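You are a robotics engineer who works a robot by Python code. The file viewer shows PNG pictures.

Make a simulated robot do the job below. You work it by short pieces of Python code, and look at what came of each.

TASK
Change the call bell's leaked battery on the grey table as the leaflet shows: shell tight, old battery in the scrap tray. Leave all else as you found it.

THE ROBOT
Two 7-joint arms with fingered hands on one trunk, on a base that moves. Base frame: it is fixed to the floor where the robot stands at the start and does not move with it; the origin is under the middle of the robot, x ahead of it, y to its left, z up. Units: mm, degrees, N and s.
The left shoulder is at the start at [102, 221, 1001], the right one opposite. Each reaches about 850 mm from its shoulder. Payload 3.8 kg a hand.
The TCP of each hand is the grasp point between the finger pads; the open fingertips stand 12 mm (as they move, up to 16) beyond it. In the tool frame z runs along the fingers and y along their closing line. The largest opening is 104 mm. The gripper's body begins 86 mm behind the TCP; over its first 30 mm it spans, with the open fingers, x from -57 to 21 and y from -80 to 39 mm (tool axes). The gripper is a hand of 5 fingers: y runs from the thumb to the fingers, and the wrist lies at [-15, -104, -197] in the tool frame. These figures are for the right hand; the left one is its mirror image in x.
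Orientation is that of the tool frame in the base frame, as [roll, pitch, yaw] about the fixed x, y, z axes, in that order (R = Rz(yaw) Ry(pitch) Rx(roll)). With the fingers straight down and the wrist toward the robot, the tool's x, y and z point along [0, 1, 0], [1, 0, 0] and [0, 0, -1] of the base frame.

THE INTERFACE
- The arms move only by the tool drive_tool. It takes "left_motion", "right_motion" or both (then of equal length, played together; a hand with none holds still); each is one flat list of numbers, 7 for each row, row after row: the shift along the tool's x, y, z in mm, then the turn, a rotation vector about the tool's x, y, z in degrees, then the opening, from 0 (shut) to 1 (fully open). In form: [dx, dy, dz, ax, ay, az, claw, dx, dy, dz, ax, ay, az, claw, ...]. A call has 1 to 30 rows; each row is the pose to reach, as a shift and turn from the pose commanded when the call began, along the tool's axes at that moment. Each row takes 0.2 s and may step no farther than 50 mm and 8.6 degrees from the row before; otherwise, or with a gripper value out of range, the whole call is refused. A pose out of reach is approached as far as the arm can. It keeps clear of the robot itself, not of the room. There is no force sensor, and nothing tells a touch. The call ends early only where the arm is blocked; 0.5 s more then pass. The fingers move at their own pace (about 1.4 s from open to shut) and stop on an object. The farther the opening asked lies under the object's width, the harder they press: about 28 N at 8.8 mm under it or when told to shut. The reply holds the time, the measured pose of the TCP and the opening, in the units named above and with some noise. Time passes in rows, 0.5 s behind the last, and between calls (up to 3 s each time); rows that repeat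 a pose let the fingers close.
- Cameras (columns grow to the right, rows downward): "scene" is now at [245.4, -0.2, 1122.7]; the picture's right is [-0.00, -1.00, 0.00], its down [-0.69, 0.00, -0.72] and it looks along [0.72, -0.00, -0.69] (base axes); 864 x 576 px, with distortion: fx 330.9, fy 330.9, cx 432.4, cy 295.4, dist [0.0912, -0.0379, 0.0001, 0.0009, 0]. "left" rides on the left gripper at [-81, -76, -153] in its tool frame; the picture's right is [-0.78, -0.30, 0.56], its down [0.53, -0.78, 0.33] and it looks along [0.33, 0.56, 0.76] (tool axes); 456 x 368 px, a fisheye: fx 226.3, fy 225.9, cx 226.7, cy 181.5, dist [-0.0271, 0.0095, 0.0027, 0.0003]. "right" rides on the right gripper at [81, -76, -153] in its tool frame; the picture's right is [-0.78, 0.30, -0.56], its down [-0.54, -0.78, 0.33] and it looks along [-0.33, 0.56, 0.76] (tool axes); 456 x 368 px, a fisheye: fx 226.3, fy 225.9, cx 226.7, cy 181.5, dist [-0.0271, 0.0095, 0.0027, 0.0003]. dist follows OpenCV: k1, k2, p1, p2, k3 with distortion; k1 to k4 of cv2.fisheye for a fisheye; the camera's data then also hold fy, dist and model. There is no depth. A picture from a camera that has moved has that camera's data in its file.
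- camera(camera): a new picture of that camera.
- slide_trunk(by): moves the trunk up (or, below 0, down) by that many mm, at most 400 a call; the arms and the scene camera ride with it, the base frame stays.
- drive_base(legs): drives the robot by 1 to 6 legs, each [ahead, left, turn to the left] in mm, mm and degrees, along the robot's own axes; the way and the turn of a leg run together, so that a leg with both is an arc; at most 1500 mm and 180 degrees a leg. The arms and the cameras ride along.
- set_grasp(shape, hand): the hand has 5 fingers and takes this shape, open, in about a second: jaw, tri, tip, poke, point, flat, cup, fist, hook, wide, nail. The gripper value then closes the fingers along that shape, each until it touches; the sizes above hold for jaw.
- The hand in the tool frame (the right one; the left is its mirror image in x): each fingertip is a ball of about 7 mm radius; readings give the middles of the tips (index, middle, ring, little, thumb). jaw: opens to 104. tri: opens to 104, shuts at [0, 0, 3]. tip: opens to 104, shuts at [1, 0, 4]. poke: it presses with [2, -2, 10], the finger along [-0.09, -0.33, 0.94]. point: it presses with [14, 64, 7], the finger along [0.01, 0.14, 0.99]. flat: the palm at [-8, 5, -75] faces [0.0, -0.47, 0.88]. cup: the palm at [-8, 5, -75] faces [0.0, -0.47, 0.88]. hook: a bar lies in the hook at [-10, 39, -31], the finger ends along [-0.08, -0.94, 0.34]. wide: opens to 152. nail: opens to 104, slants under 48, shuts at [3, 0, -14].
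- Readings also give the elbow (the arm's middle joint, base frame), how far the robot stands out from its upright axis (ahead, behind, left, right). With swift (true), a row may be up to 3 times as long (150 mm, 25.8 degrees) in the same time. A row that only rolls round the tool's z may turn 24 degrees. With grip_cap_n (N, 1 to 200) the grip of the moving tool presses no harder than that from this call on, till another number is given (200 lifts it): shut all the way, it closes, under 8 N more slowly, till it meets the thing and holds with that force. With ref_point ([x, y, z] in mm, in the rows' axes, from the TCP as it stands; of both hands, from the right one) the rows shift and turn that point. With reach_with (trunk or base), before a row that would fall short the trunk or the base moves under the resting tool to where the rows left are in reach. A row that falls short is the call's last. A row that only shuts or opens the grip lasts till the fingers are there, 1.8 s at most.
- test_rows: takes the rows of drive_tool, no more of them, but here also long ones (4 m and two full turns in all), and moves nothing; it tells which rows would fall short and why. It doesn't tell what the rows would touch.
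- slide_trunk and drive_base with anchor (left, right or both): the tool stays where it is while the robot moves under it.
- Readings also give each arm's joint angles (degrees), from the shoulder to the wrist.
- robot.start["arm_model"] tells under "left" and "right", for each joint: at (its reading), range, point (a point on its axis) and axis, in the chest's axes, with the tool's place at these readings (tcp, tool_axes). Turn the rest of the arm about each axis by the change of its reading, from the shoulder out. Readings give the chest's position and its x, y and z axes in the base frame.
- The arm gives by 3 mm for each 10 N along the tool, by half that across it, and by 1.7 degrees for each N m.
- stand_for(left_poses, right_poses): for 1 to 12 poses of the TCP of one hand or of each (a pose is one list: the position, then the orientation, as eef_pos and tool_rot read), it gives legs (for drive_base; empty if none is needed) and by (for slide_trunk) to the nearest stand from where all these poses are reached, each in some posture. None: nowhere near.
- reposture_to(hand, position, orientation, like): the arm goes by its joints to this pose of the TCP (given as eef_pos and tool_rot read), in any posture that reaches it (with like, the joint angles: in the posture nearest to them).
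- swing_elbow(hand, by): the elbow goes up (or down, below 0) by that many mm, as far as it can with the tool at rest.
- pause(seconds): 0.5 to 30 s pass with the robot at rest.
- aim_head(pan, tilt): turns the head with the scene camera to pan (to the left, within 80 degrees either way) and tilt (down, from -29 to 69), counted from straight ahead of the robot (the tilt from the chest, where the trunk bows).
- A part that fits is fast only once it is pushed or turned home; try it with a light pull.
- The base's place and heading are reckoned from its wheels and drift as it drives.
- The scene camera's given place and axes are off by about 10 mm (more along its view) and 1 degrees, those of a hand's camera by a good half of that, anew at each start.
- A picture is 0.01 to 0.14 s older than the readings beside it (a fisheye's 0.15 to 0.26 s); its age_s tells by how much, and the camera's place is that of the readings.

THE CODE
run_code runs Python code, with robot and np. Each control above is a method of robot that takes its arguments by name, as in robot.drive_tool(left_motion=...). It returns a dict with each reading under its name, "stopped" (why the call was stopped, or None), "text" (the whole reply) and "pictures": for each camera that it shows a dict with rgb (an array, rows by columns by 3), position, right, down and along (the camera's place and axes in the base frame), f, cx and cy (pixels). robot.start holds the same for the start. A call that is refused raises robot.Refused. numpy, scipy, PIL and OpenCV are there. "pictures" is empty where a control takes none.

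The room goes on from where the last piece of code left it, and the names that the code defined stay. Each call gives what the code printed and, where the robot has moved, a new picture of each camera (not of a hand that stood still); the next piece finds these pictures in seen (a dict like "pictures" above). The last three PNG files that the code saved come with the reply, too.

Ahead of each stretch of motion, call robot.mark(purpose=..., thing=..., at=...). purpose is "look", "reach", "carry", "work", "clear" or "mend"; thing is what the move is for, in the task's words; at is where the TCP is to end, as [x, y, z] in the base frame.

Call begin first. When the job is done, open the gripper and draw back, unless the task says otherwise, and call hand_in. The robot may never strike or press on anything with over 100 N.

Request:
begin()

```text
The code runs in /workdir/runs/start0.
t: 0.0
left_eef_pos: [494.0, 311.7, 1041.8]
left_tool_rot: [180.0, -0.1, 90.0]
left_grip_width: 103.5
left_shape: jaw
left_fingertips: [[-6.1, 57.8, 2.6], [11.1, 59.1, 4.6], [28.2, 59.9, -0.1], [43.2, 56.4, -19.1], [-0.1, -59.5, 1.3]]
left_joint angles: [88.7, 60.3, -18.7, 114.1, 72.9, -115.2, 33.5]
left_elbow: [255.7, 472.5, 976.7]
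right_eef_pos: [570.7, -177.0, 997.1]
right_tool_rot: [-179.9, 0.0, 90.0]
right_grip_width: 103.6
right_shape: jaw
right_fingertips: [[6.2, 57.7, 3.3], [-11.0, 58.6, 4.5], [-27.9, 59.2, -0.7], [-42.5, 56.4, -18.9], [0.5, -59.7, 1.3]]
right_joint angles: [100.3, 43.8, -45.5, 108.1, -117.9, 106.9, -132.6]
right_elbow: [330.7, -409.7, 990.4]
trunk travel left (down, up): [-100.0, 356.0]
robot x, y, heading: [-0.0, 0.9, 0.1]
stands out: [646.0, 316.0, 549.0, 487.0]
chest position: [64.4, -0.1, 1013.8]
chest axes: [[0.9459, 0.0, -0.3246], [0.0, 1.0, 0.0], [0.3246, 0.0, 0.9459]]
head pan, tilt: [-0.1, 24.7]
at 0 s; pictures: scene, right, left
```

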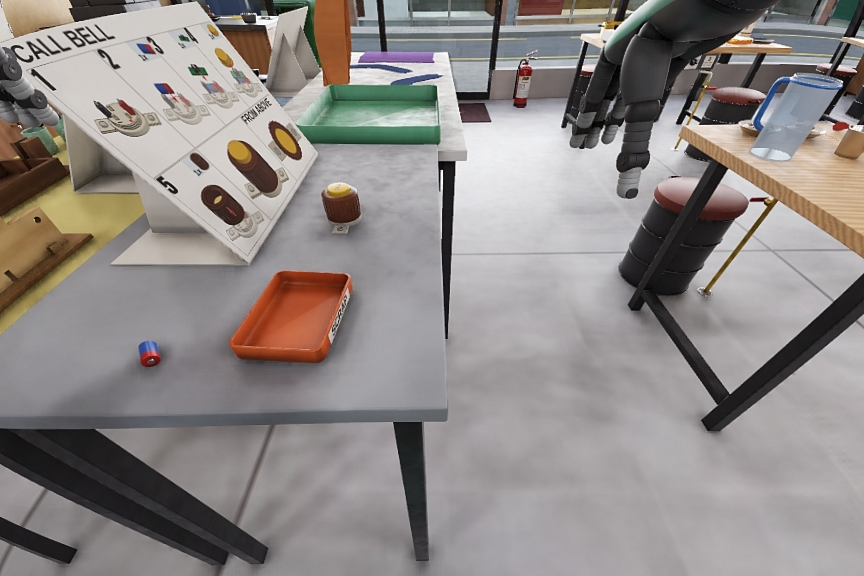

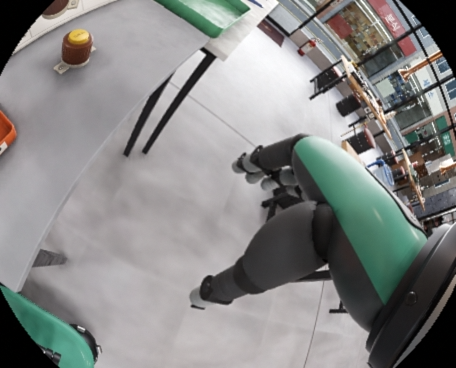

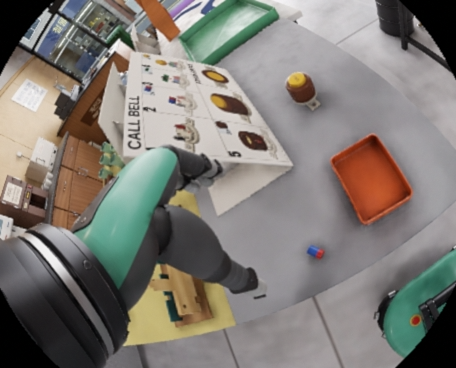

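```python
import numpy as np, cv2
from PIL import Image
print(robot.start.keys())
P=robot.start['pictures']
for k,v in P.items():
    print(k,{a:(b if a!='rgb' else b.shape) for a,b in v.items()})
def crop(img,box,s,name):
    im=Image.fromarray(img).crop(box); im=im.resize((int(im.width*s),int(im.height*s)),Image.LANCZOS); im.save(name)
crop(P['scene']['rgb'],(0,0,400,280),4,'a.png')
crop(P['scene']['rgb'],(280,150,400,260),8,'b.png')
crop(P['left']['rgb'],(100,30,430,280),4,'c.png')
print(robot.start['arm_model'])
```

```text
dict_keys(['stopped', 'text', 't', 'left_eef_pos', 'left_tool_rot', 'left_grip_width', 'left_shape', 'left_fingertips', 'left_joint angles', 'left_elbow', 'right_eef_pos', 'right_tool_rot', 'right_grip_width', 'right_shape', 'right_fingertips', 'right_joint angles', 'right_elbow', 'trunk travel left (down, up)', 'robot x, y, heading', 'stands out', 'chest position', 'chest axes', 'head pan, tilt', 'pictures', 'arm_model'])
scene {'position': array([ 2.4540e+02, -2.0000e-01,  1.1227e+03]), 'right': array([-1.5e-03, -1.0e+00,  6.0e-04]), 'down': array([-6.905e-01,  6.000e-04, -7.233e-01]), 'along': array([ 0.7233, -0.0015, -0.6905]), 'f': 330.9, 'cx': 432.4, 'cy': 295.4, 'fy': 330.9, 'dist': array([ 0.0912, -0.0379,  0.0001,  0.0009,  0.    ]), 'model': 'radial', 'age_s': 0.034, 'rgb': (576, 864, 3)}
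right {'position': array([ 493.5,  -94.5, 1149.4]), 'right': array([ 0.2965, -0.7773,  0.5549]), 'down': array([-0.7771, -0.5342, -0.3329]), 'along': array([ 0.5552, -0.3324, -0.7624]), 'f': 226.3, 'cx': 226.7, 'cy': 181.5, 'fy': 225.9, 'dist': array([-0.0271,  0.0095,  0.0027,  0.0003]), 'model': 'fisheye', 'age_s': 0.198, 'rgb': (368, 456, 3)}
left {'position': array([ 415.3,  231.7, 1194.7]), 'right': array([-0.2953, -0.7768, -0.5562]), 'down': array([-0.7765,  0.5342, -0.334 ]), 'along': array([ 0.5566,  0.3333, -0.761 ]), 'f': 226.3, 'cx': 226.7, 'cy': 181.5, 'fy': 225.9, 'dist': array([-0.0271,  0.0095,  0.0027,  0.0003]), 'model': 'fisheye', 'age_s': 0.191, 'rgb': (368, 456, 3)}
{'left': {'at': [88.74, 60.3, -18.7, 114.13, 72.92, -115.17, 33.54], 'range': [[-66.0, 170.0], [-23.0, 147.0], [-147.0, 147.0], [2.0, 144.0], [-164.0, 164.0], [-115.0, 115.0], [-172.0, 172.0]], 'point': [[39.6, 152.0, 0.2], [39.6, 221.1, 0.2], [83.0, 297.2, -0.8], [193.1, 470.0, 24.9], [217.4, 439.1, 126.6], [233.1, 327.5, 319.1], [278.7, 327.5, 288.3]], 'axis': [[0.0, -1.0, 0.0], [0.0217, 0.0, 0.9998], [-0.4954, -0.8686, 0.0107], [0.8156, -0.4693, -0.3383], [-0.0703, 0.5, -0.8632], [-0.3094, -0.8336, -0.4577], [-0.8284, -0.0001, 0.5602]], 'slides': [False, False, False, False, False, False, False], 'tcp': [395.9, 312.6, 166.4], 'tool_axes': [[-0.0001, 1.0, 0.0], [0.9459, 0.0001, 0.3245], [0.3245, 0.0001, -0.9459]]}, 'right': {'at': [100.27, 43.8, -45.47, 108.13, -117.89, 106.95, -132.59], 'range': [[-66.0, 170.0], [-23.0, 147.0], [-147.0, 147.0], [2.0, 144.0], [-164.0, 164.0], [-115.0, 115.0], [-172.0, 172.0]], 'point': [[39.6, -152.1, 0.2], [39.6, -221.1, 0.2], [101.8, -281.8, 11.4], [257.6, -408.0, 60.8], [293.6, -348.8, 145.0], [320.7, -191.7, 301.0], [366.2, -191.7, 270.2]], 'axis': [[0.0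, -1.0, 0.0], [0.1786, 0.0, -0.9839], [0.7102, -0.6921, 0.1289], [-0.6049, -0.5062, 0.6147], [0.1213, 0.7043, 0.6994], [-0.4127, 0.6766, -0.6098], [0.8282, 0.0, -0.5604]], 'slides': [False, False, False, False, False, False, False], 'tcp': [483.4, -176.7, 148.2], 'tool_axes': [[-0.0001, 1.0, -0.0001], [0.946, 0.0001, 0.3241], [0.3241, -0.0001, -0.946]]}}
at 0 s; pictures: a.png, b.png, c.png
```

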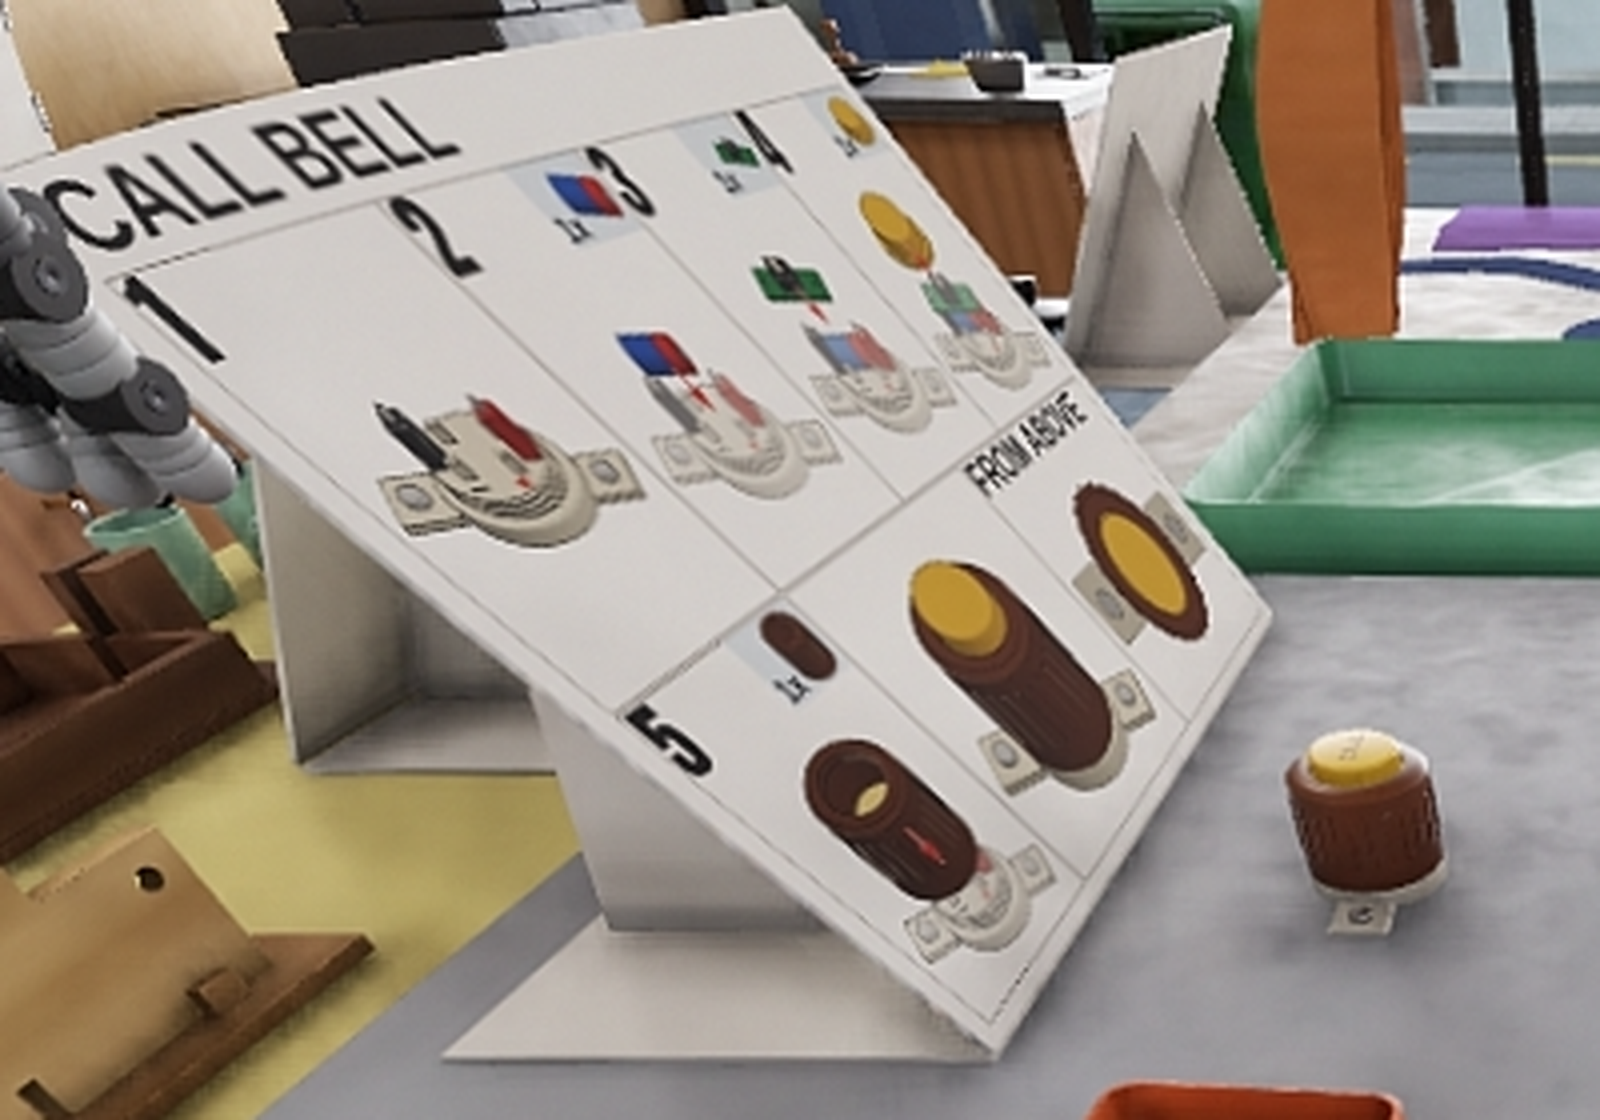

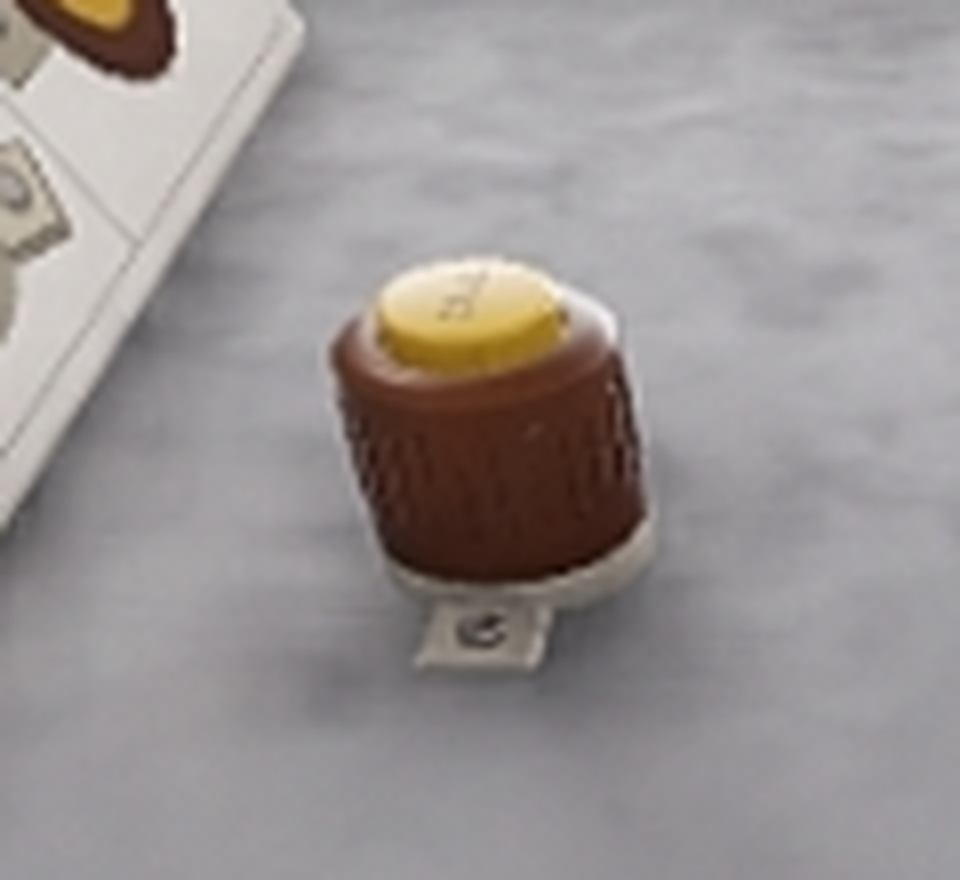

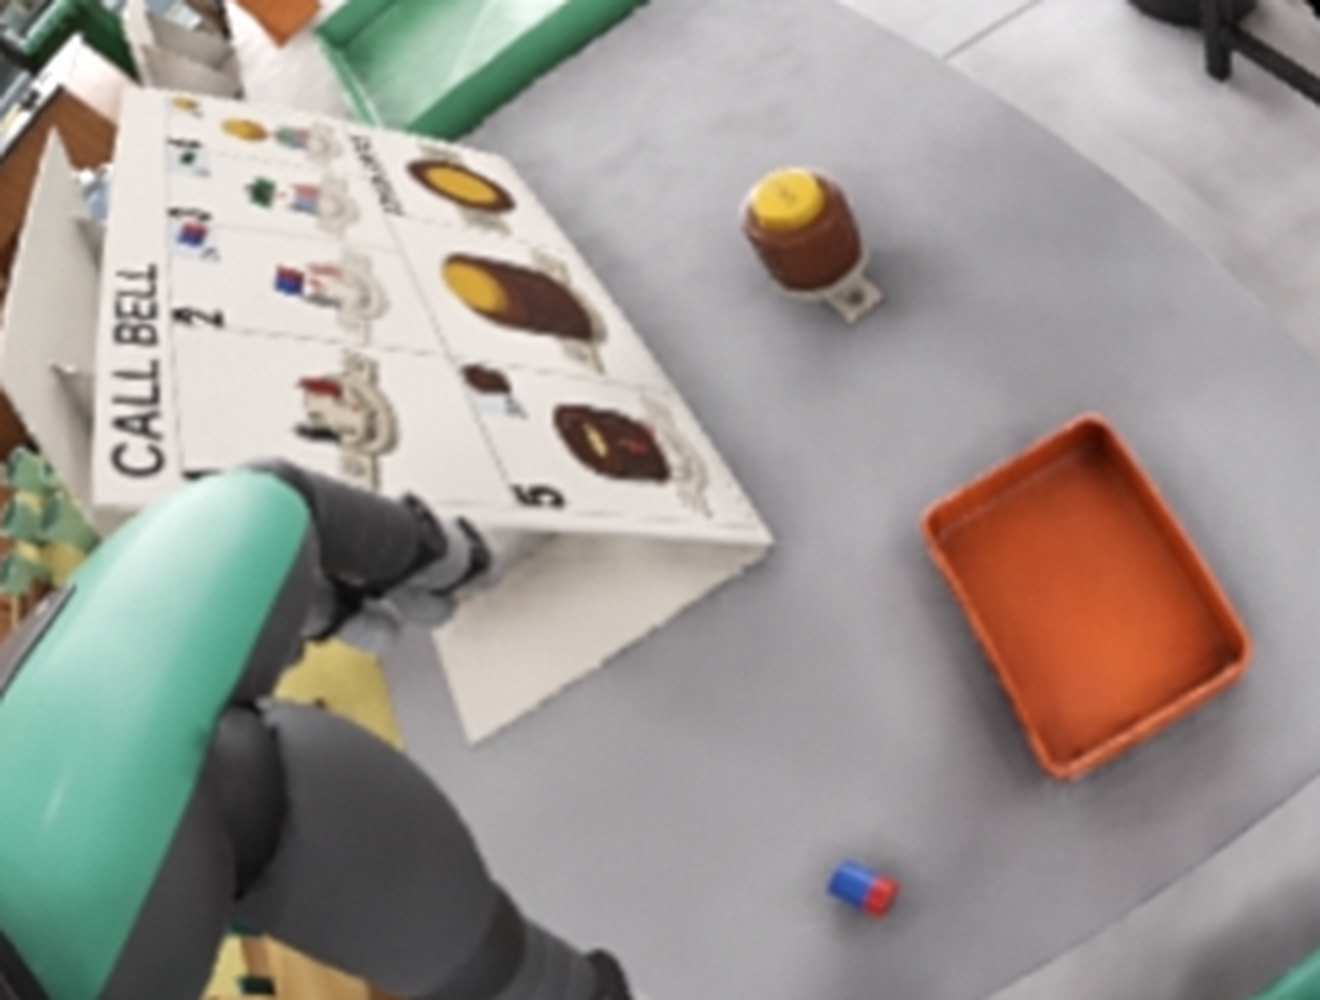

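```python
from scipy.spatial.transform import Rotation as Rot
def KD(c):
    return np.array([[c['f'],0,c['cx']],[0,c['fy'],c['cy']],[0,0,1.]]),np.array(c['dist'],float)
def Rc(c):
    M=np.stack([c['right'],c['down'],c['along']],1).astype(float)
    u,s,vt=np.linalg.svd(M); return u@vt
def ray(c,uv):
    K,D=KD(c); p=np.array(uv,float).reshape(-1,1,2)
    if c['model']=='fisheye': n=cv2.fisheye.undistortPoints(p,K,D[:4])
    else: n=cv2.undistortPointsIter(p,K,D,None,None,(3,100,1e-9))
    n=n.reshape(-1,2); d=np.c_[n,np.ones(len(n))]@Rc(c).T
    d/=np.linalg.norm(d,axis=1,keepdims=True)
    return d[0] if len(d)==1 else d
def proj(c,X):
    X=np.array(X,float).reshape(-1,3); q=(X-c['position'])@Rc(c); K,D=KD(c)
    if c['model']=='fisheye':
        r=np.hypot(q[:,0],q[:,1])+1e-9; th=np.arctan2(r,q[:,2]); td=th*(1+D[0]*th**2+D[1]*th**4+D[2]*th**6+D[3]*th**8)
        o=np.c_[K[0,0]*td*q[:,0]/r+K[0,2],K[1,1]*td*q[:,1]/r+K[1,2]]
    else:
        x=q[:,0]/q[:,2];y=q[:,1]/q[:,2];r2=x*x+y*y;k=1+D[0]*r2+D[1]*r2**2+D[4]*r2**3
        o=np.c_[K[0,0]*(x*k+2*D[2]*x*y+D[3]*(r2+2*x*x))+K[0,2],K[1,1]*(y*k+D[2]*(r2+2*y*y)+2*D[3]*x*y)+K[1,2]]
    return o[0] if len(o)==1 else o
def onz(c,uv,z):
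    d=ray(c,uv); return c['position']+d*((z-c['position'][2])/d[...,2])[...,None]
def tri(obs):
    A=np.zeros((3,3));b=np.zeros(3)
    for c,uv in obs:
        d=ray(c,uv);M=np.eye(3)-np.outer(d,d);A+=M;b+=M@c['position']
    X=np.linalg.solve(A,b)
    return X,[np.round(proj(c,X)-uv,1) for c,uv in obs]
np.set_printoptions(precision=1,suppress=True)
S0,L0,R0=P['scene'],P['left'],P['right']
print('button',tri([(S0,(338.6,187.5)),(L0,(296.5,79)),(R0,(78,36))]))
print('screw',tri([(S0,(340,228.3)),(L0,(313.7,104)),(R0,(61,68))]))
print('batt',tri([(S0,(149.5,353)),(L0,(315.5,252))]))
print('leaflet corner near',tri([(S0,(248.5,265)),(L0,(293,166))]))
print('leaflet foot',tri([(S0,(110.5,264)),(L0,(218,216))]))
print('leaflet corner far',tri([(S0,(318,153)),(L0,(225,69))]))
print('leaflet top far',tri([(S0,(197,1.5)),(L0,(131,52))]))
print('tray corner',tri([(S0,(353,274)),(L0,(372,133))]))
print('tray corner',tri([(S0,(276,271)),(L0,(330,159.5))]))
print('tray corner',tri([(S0,(230,346)),(L0,(365,224))]))
print('tray corner',tri([(S0,(322,350)),(L0,(412,194))]))
crop(R0['rgb'],(0,0,160,120),8,'a.png')
crop(S0['rgb'],(120,325,180,385),12,'b.png')
```

```text
button (array([758.4, 150. , 880.5]), [array([-0.5, -3.8]), array([-1.3,  0. ]), array([-1. ,  3.9])])
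screw (array([720.7, 150. , 828.4]), [array([ 0.1, -3.3]), array([-1. ,  0.7]), array([-0.5,  3. ])])
batt (array([466.1, 292.1, 831.5]), [array([ 2.6, -1.6]), array([-0.3,  1.5])])
leaflet corner near (array([626.4, 258.5, 822.8]), [array([ 1.9, -1.9]), array([-0.1,  1.9])])
leaflet foot (array([623.9, 442.1, 823.5]), [array([ 1.7, -0.9]), array([-0.2,  1. ])])
leaflet corner far (array([1052. ,  264.5,  819.4]), [array([ 0.8, -1.7]), array([0.2, 1.3])])
leaflet top far (array([1052.1,  415.1, 1074.2]), [array([ 0.2, -1.1]), array([0.2, 0.5])])
tray corner (array([583.4, 103. , 840.8]), [array([ 0.7, -0.9]), array([-0. ,  0.9])])
tray corner (array([581.5, 196.9, 849.4]), [array([ 2.2, -2.3]), array([-0.1,  2.4])])
tray corner (array([461.6, 203. , 847.9]), [array([ 2.2, -1.8]), array([-0.2,  1.7])])
tray corner (array([458.3, 112.6, 843.2]), [array([ 1.2, -1.3]), array([-0.1,  1.2])])
at 0 s; pictures: a.png, b.png
```

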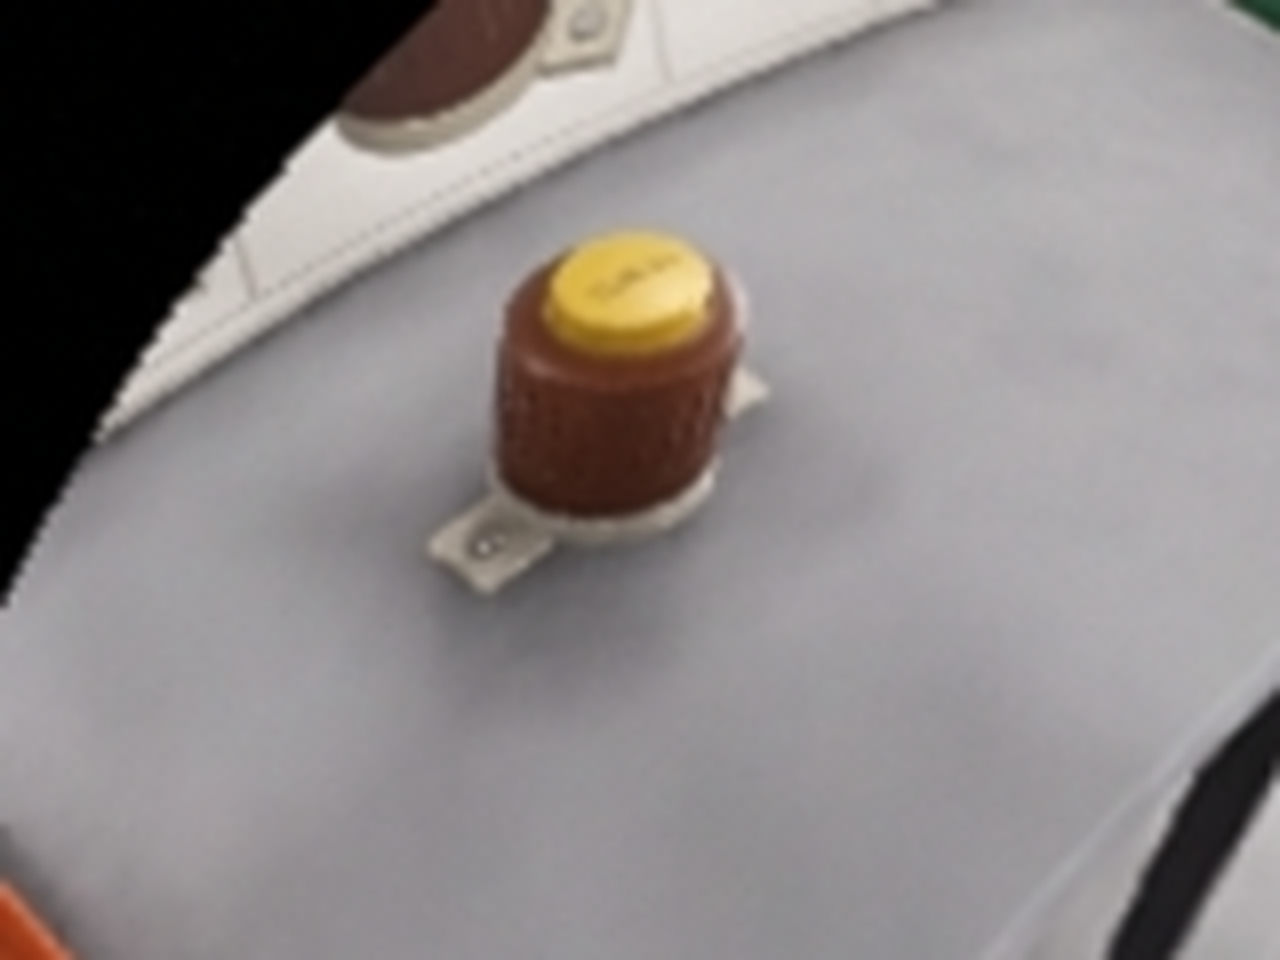

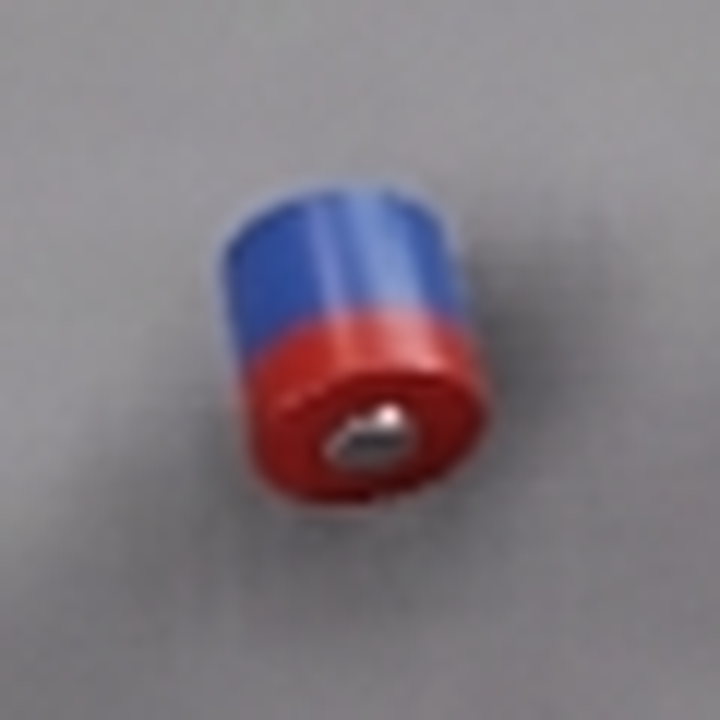

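```python
def cam(name,n=1):
    cs=[robot.camera(camera=name)['pictures'][name] for i in range(n)]
    c=dict(cs[-1]); c['rgb']=np.mean([x['rgb'].astype(float) for x in cs],0).round().astype(np.uint8)
    for k in ['position','right','down','along']: c[k]=np.mean([x[k] for x in cs],0)
    return c
def rect(c,O,U,V,w,h,s,name=None):
    uu,vv=np.meshgrid(np.arange(int(w*s))/s,np.arange(int(h*s))/s)
    X=np.array(O)+uu[...,None]*np.array(U)+vv[...,None]*np.array(V)
    p=proj(c,X.reshape(-1,3)).reshape(uu.shape+(2,)).astype(np.float32)
    im=cv2.remap(c['rgb'],p[...,0],p[...,1],cv2.INTER_LANCZOS4)
    if name: Image.fromarray(im).save(name)
    return im
S1=cam('scene',4)
V=np.array([0,262-415,821-1074.]);h=np.linalg.norm(V);V/=h
rect(S1,[610,415,1074],[1,0,0],V,460,h+10,3.5,'a.png')
for n,uv,z in [('tab near right',(447,409),823),('tab far right',(438,145),823),('tab near left',(0,418),823),('leg',(421,560),0),('wleg1',(712,430),0),('wleg2',(635,308),0),('stool',(660,285),0),('wcorner',(680,128),750),('wedge',(864,250),750),('tab left',(0,335),823),('tab left',(145,214),823)]:
    print(n,onz(S1,uv,z))
```

```text
tab near right [401.8 -14.6 823. ]
tab far right [1087.9  -15.1  823. ]
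tab near left [397.2 395.8 823. ]
leg [419.2  29.1   0. ]
wleg1 [ 771.6 -932.     0. ]
wleg2 [1336.7 -934.1    0. ]
stool [ 1494.5 -1119.8     0. ]
wcorner [1399.6 -782.1  750. ]
wedge [ 753.4 -776.1  750. ]
tab left [495.8 482.9 823. ]
tab left [755.9 477.4 823. ]
at 0 s; pictures: a.png
```

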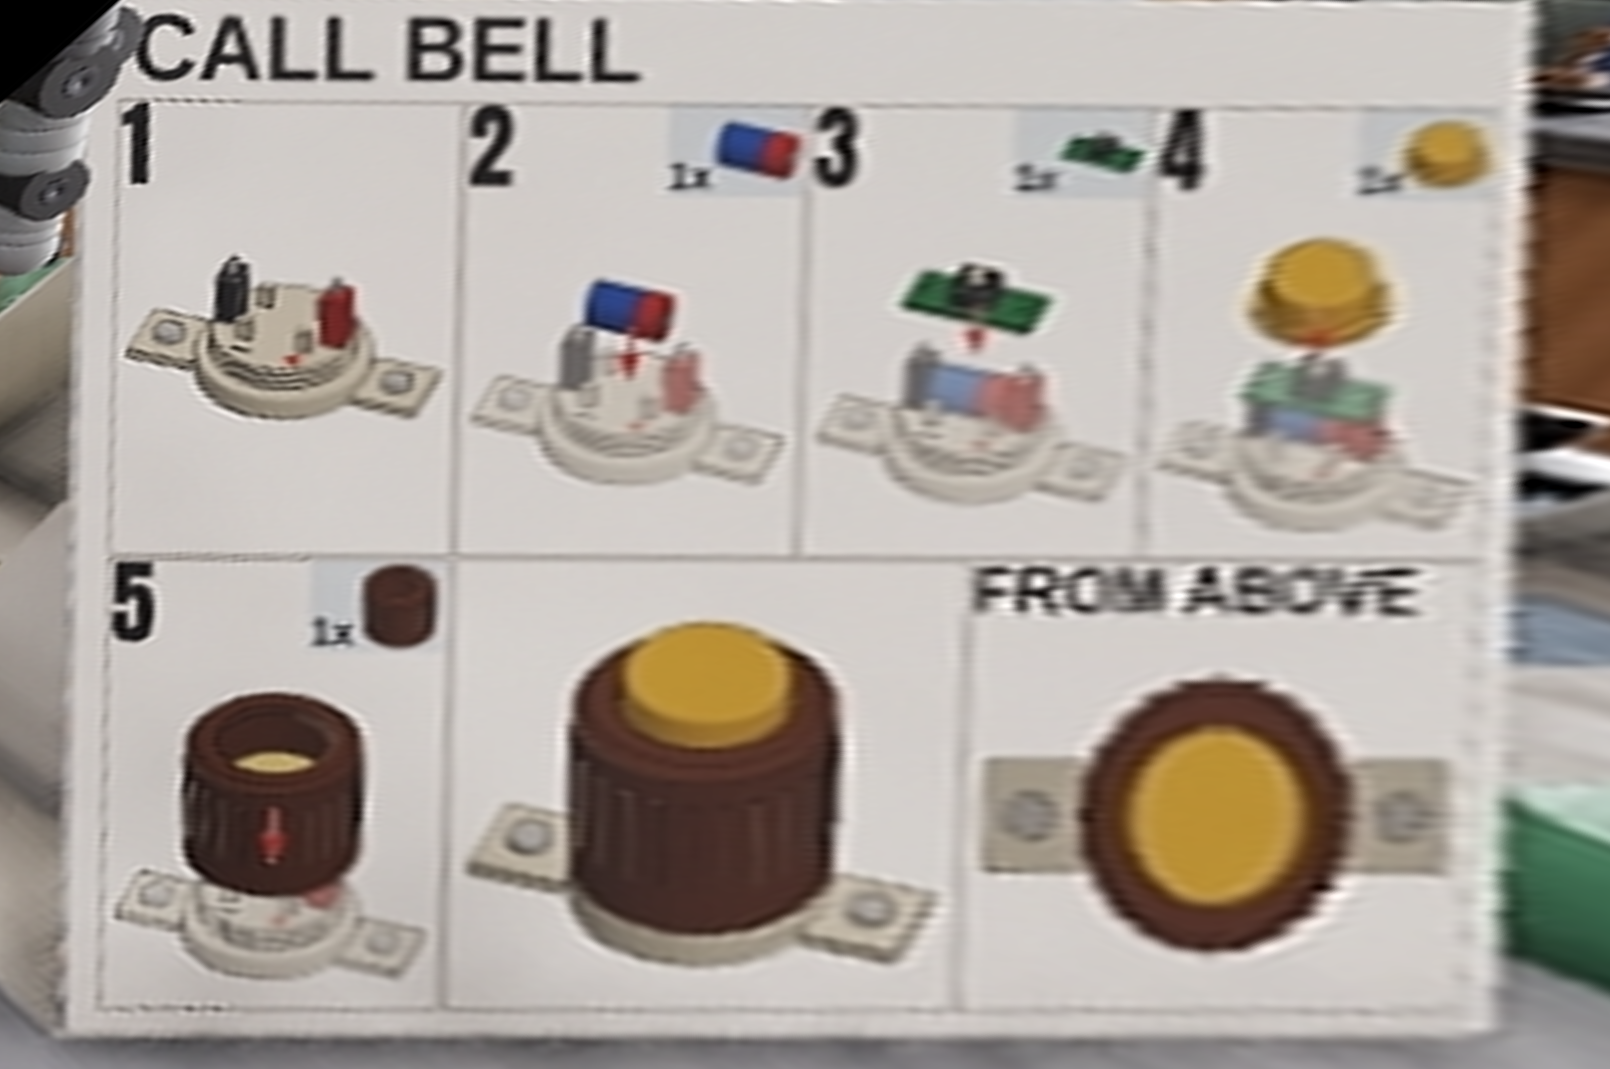

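```python
robot.mark(purpose='look',thing='floor beside the grey table',at=[570.7,-177,997.1])
r=robot.aim_head(pan=-65,tilt=35)
print(r['text'])
for z in [150,250,350]:
    print(z,onz(L0,(380,315),z),onz(L0,(456,250),z),onz(R0,(98,345),z),onz(R0,(0,288),z))
```

```text
t: 1.8
left_eef_pos: [494.0, 311.7, 1041.8]
left_tool_rot: [180.0, -0.1, 90.0]
left_grip_width: 103.5
left_shape: jaw
left_fingertips: [[-6.1, 57.8, 2.6], [11.1, 59.1, 4.6], [28.2, 59.9, -0.1], [43.2, 56.4, -19.1], [-0.1, -59.5, 1.3]]
left_joint angles: [88.7, 60.3, -18.7, 114.1, 72.9, -115.2, 33.5]
left_elbow: [255.7, 472.5, 976.7]
right_eef_pos: [570.7, -177.0, 997.1]
right_tool_rot: [-179.9, 0.0, 90.0]
right_grip_width: 103.6
right_shape: jaw
right_fingertips: [[6.2, 57.7, 3.3], [-11.0, 58.6, 4.5], [-27.9, 59.2, -0.7], [-42.5, 56.4, -18.9], [0.5, -59.7, 1.3]]
right_joint angles: [100.3, 43.8, -45.5, 108.1, -117.9, 106.9, -132.6]
right_elbow: [330.7, -409.7, 990.4]
trunk travel left (down, up): [-100.0, 356.0]
robot x, y, heading: [-0.0, 0.9, 0.1]
stands out: [646.0, 316.0, 549.0, 487.0]
chest position: [64.4, -0.1, 1013.8]
chest axes: [[0.9459, 0.0, -0.3246], [0.0, 1.0, 0.0], [0.3246, 0.0, 0.9459]]
head pan, tilt: [-64.9, 34.9]
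150 [158.3 252.  150. ] [ 212.1 -178.9  150. ] [ 165.4 -253.3  150. ] [165.8 217.4 150. ]
250 [182.9 250.1 250. ] [ 231.6 -139.6  250. ] [ 198.2 -237.4  250. ] [198.6 186.2 250. ]
350 [207.5 248.1 350. ] [ 251.  -100.3  350. ] [ 231.1 -221.5  350. ] [231.4 155.  350. ]
at 2 s; pictures: scene
```

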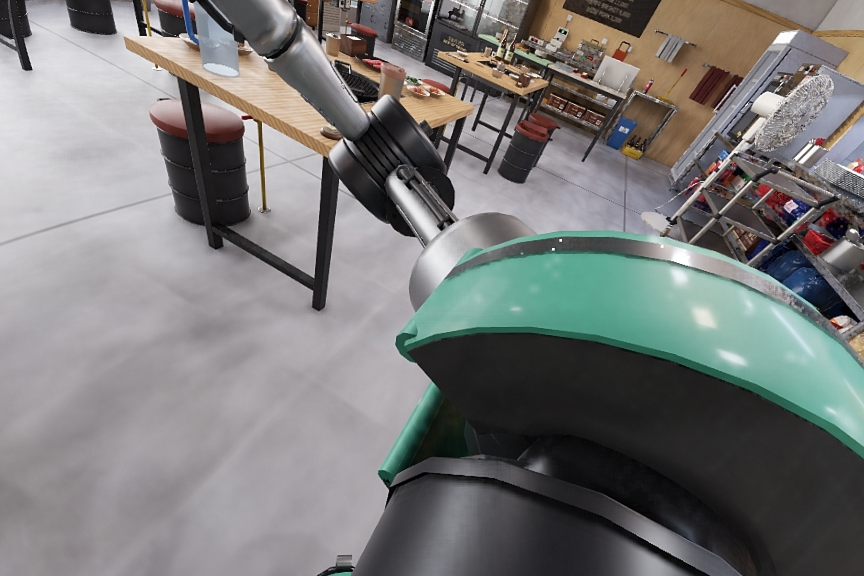

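```python
c=seen['scene']
print(onz(c,(318,308),0),onz(c,(215,247),0))
print(tri([(c,(125,38)),(S1,(682,127))]))
AM=robot.start['arm_model']
def fk(side,q,full=False):
    m=AM[side]; Rm=np.eye(3); t=np.zeros(3); pts=[]
    for i in range(7):
        a=np.array(m['axis'][i]);a/=np.linalg.norm(a);p=np.array(m['point'][i])
        pts.append(Rm@p+t)
        Ri=Rot.from_rotvec(a*np.radians(q[i]-m['at'][i])).as_matrix()
        t=Rm@(p-Ri@p)+t; Rm=Rm@Ri
    X=Rm@np.array(m['tcp'])+t; T=Rm@np.array(m['tool_axes']).T
    return (X,T,np.array(pts)) if full else (X,T)
from scipy.optimize import least_squares
def ik(side,X,T,q0,w=0.02):
    m=AM[side]; lo,hi=np.array(m['range']).T
    def f(q):
        x,t=fk(side,q); return np.r_[x-X,Rot.from_matrix(t@T.T).as_rotvec()*300,w*(q-q0)]
    s=least_squares(f,np.clip(q0,lo+.5,hi-.5),bounds=(lo,hi),max_nfev=40)
    return s.x,np.linalg.norm(s.fun[:6])
def Tdown(yaw): # yaw = direction of the tool's y axis (thumb to fingers) in the base frame
    a=np.radians(yaw); y=np.array([np.cos(a),np.sin(a),0]); z=np.array([0,0,-1.]); return np.stack([np.cross(y,z),y,z],1)
CA=np.array(robot.start['chest axes']).T; CP=np.array(robot.start['chest position'])
def rng(side,ahead,left,z,up=0):
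    X=CA.T@(np.array([ahead,left,z-up])-CP)
    q0,e=ik(side,X,CA.T@Tdown(0),np.array(AM[side]['at']))
    out=[]
    for s in (1,-1):
        q=q0;last=0
        for y in range(10,181,10):
            q,e2=ik(side,X,CA.T@Tdown(s*y),q)
            if e2>1: break
            last=s*y
        out.append(last)
    return np.round(q0),round(e,1),out
for ah in (470,520,570):
    for lf in (-120,-60,0):
        print(ah,lf,rng('right',ah,lf,865),rng('left',ah,lf,845))
```

```text
[ 781.3 -923.2    0. ] [1330.4 -917.6    0. ]
(array([1699.6, -991.8,  651.6]), [array([-0.5, -1.7]), array([-0.5,  1.4])])
470 -120 (array([  84.,   50.,  -52.,  137., -126.,  105., -111.]), np.float64(0.0), [50, -180]) (array([  90.,    1.,  -69.,  106.,   35., -114.,   81.]), np.float64(0.0), [90, -180])
470 -60 (array([  87.,   36.,  -58.,  132., -131.,  110., -105.]), np.float64(0.0), [60, -180]) (array([  88.,   12.,  -67.,  117.,   38., -115.,   80.]), np.float64(0.0), [110, -180])
470 0 (array([  92.,   24.,  -65.,  125., -133.,  112., -100.]), np.float64(0.1), [60, -180]) (array([  83.,   22.,  -61.,  126.,   38., -115.,   75.]), np.float64(0.0), [120, -180])
520 -120 (array([  85.,   46.,  -54.,  127., -129.,  101., -117.]), np.float64(0.0), [50, -180]) (array([  89.,    0.,  -66.,   97.,   32., -109.,   73.]), np.float64(0.0), [70, -160])
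520 -60 (array([  88.,   35.,  -59.,  123., -133.,  105., -111.]), np.float64(0.0), [50, -180]) (array([  86.,   11.,  -63.,  108.,   33., -110.,   71.]), np.float64(0.0), [120, -180])
520 0 (array([  92.,   24.,  -64.,  116., -135.,  107., -107.]), np.float64(0.0), [60, -180]) (array([  82.,   21.,  -58.,  117.,   35., -110.,   68.]), np.float64(0.0), [130, -180])
570 -120 (array([  87.,   42.,  -55.,  116., -131.,   97., -122.]), np.float64(0.0), [40, -180]) (array([  91.,   -1.,  -64.,   87.,   31., -103.,   67.]), np.float64(0.0), [60, -130])
570 -60 (array([  90.,   32.,  -59.,  112., -134.,  100., -117.]), np.float64(0.0), [50, -180]) (array([  87.,    9.,  -61.,   98.,   33., -104.,   65.]), np.float64(0.0), [90, -150])
570 0 (array([  93.,   22.,  -63.,  106., -137.,  102., -113.]), np.float64(0.0), [50, -120]) (array([  84.,   19.,  -57.,  106.,   35., -104.,   62.]), np.float64(0.0), [130, -170])
at 2 s; pictures: none, as the robot has not moved
```

```python
robot.mark(purpose='reach',thing='call bell',at=[857,219,997])
r=robot.aim_head(pan=0,tilt=28)
r=robot.drive_base(legs=[[259,-809,90]])
print(r['text'])
```

```text
t: 8.1
left_eef_pos: [358.3, 170.1, 1042.5]
left_tool_rot: [179.9, -0.1, 179.2]
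left_grip_width: 103.5
left_shape: jaw
left_fingertips: [[-6.1, 57.8, 2.6], [11.1, 59.1, 4.6], [28.2, 59.9, -0.1], [43.2, 56.4, -19.1], [-0.1, -59.5, 1.3]]
left_joint angles: [88.7, 60.3, -18.7, 114.1, 72.9, -115.2, 33.5]
left_elbow: [196.9, -62.8, 976.5]
right_eef_pos: [848.3, 240.0, 997.1]
right_tool_rot: [-179.9, 0.0, 179.2]
right_grip_width: 103.6
right_shape: jaw
right_fingertips: [[6.2, 57.7, 3.3], [-11.0, 58.6, 4.5], [-27.9, 59.2, -0.7], [-42.5, 56.4, -18.9], [0.5, -59.7, 1.3]]
right_joint angles: [100.3, 43.8, -45.5, 108.1, -117.9, 107.0, -132.6]
right_elbow: [1078.2, -4.2, 989.7]
trunk travel left (down, up): [-100.0, 356.0]
robot x, y, heading: [663.1, -326.1, 89.2]
stands out: [646.0, 348.0, 549.0, 487.0]
chest position: [663.8, -263.7, 1014.4]
chest axes: [[0.0135, 0.9458, -0.3244], [-0.9999, 0.0141, -0.0005], [0.0041, 0.3243, 0.9459]]
head pan, tilt: [0.0, 28.0]
cut short: leg 1
at 8 s; pictures: scene, right, left
```

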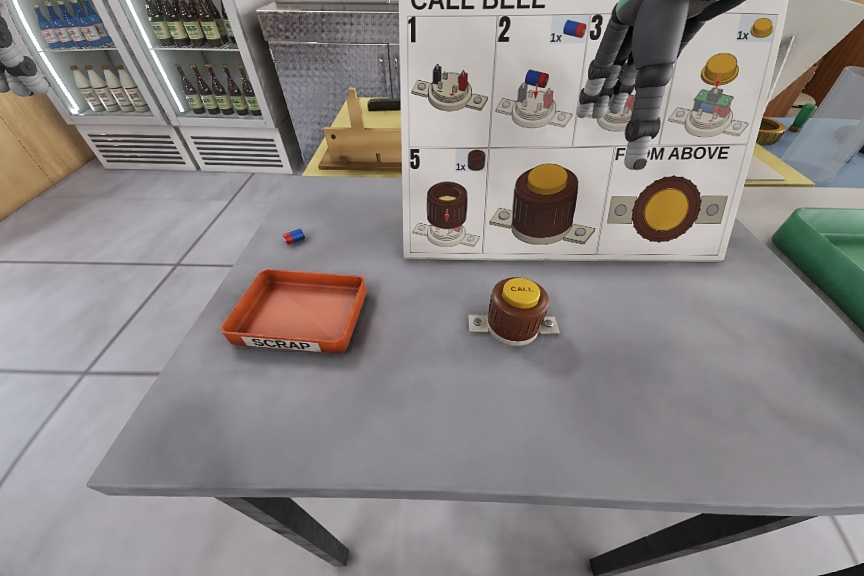

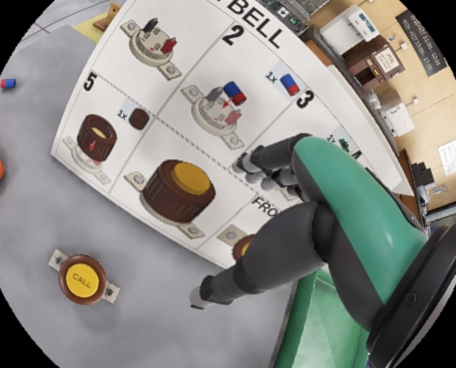

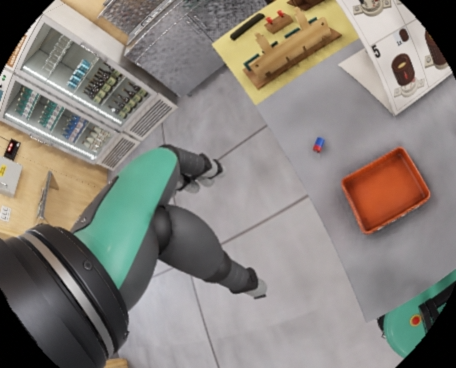

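```python
print(r['stopped'], [k for k in r.keys()], r.get('cut short'))
S2=cam('scene',4);R2=cam('right',4);L2=cam('left',4)
for c in (S2,R2,L2): print({k:np.round(v,4).tolist() for k,v in c.items() if k in('position','right','down','along')})
crop(S2['rgb'],(400,0,790,270),4,'a.png')
crop(S2['rgb'],(455,260,575,360),10,'b.png')
crop(R2['rgb'],(35,230,135,330),10,'c.png')
for n,uv in [('leaf L',(403,259)),('leaf R',(724,261)),('corner',(88,486)),('far corner',(255,175)),('edge',(800,506))]:
    print(n,onz(S2,uv,823))
for n,uv in [('tray',(367,277)),('tray',(262,269)),('tray',(219,329)),('tray',(340,343))]:
    print(n,onz(S2,uv,846))
print(onz(S2,(293.5,236.5),831))
```

```text
None ['stopped', 'text', 't', 'left_eef_pos', 'left_tool_rot', 'left_grip_width', 'left_shape', 'left_fingertips', 'left_joint angles', 'left_elbow', 'right_eef_pos', 'right_tool_rot', 'right_grip_width', 'right_shape', 'right_fingertips', 'right_joint angles', 'right_elbow', 'trunk travel left (down, up)', 'robot x, y, heading', 'stands out', 'chest position', 'chest axes', 'head pan, tilt', 'cut short', 'pictures'] leg 1
{'position': [666.1, -86.0, 1117.6], 'right': [0.9999, -0.0136, 0.0003], 'down': [-0.0097, -0.7303, -0.6831], 'along': [0.0095, 0.683, -0.7303]}
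{'position': [764.2, 164.7, 1149.6], 'right': [0.7785, 0.2866, 0.5584], 'down': [0.5253, -0.7843, -0.33], 'along': [0.3433, 0.5502, -0.7612]}
{'position': [435.5, 92.0, 1195.2], 'right': [0.7717, -0.3069, -0.5572], 'down': [-0.5457, -0.7695, -0.332], 'along': [-0.3269, 0.5602, -0.7612]}
leaf L [631.  257.6 823. ]
leaf R [1044.7  245.   823. ]
corner [403.2  -6.7 823. ]
far corner [359.9 485.3 823. ]
edge [938.5 -27.2 823. ]
tray [592.8 198.8 846. ]
tray [467.7 213.7 846. ]
tray [455.7 124.9 846. ]
tray [577.9 105.1 846. ]
[477.4 297.2 831. ]
at 8 s; pictures: a.png, b.png, c.png
```

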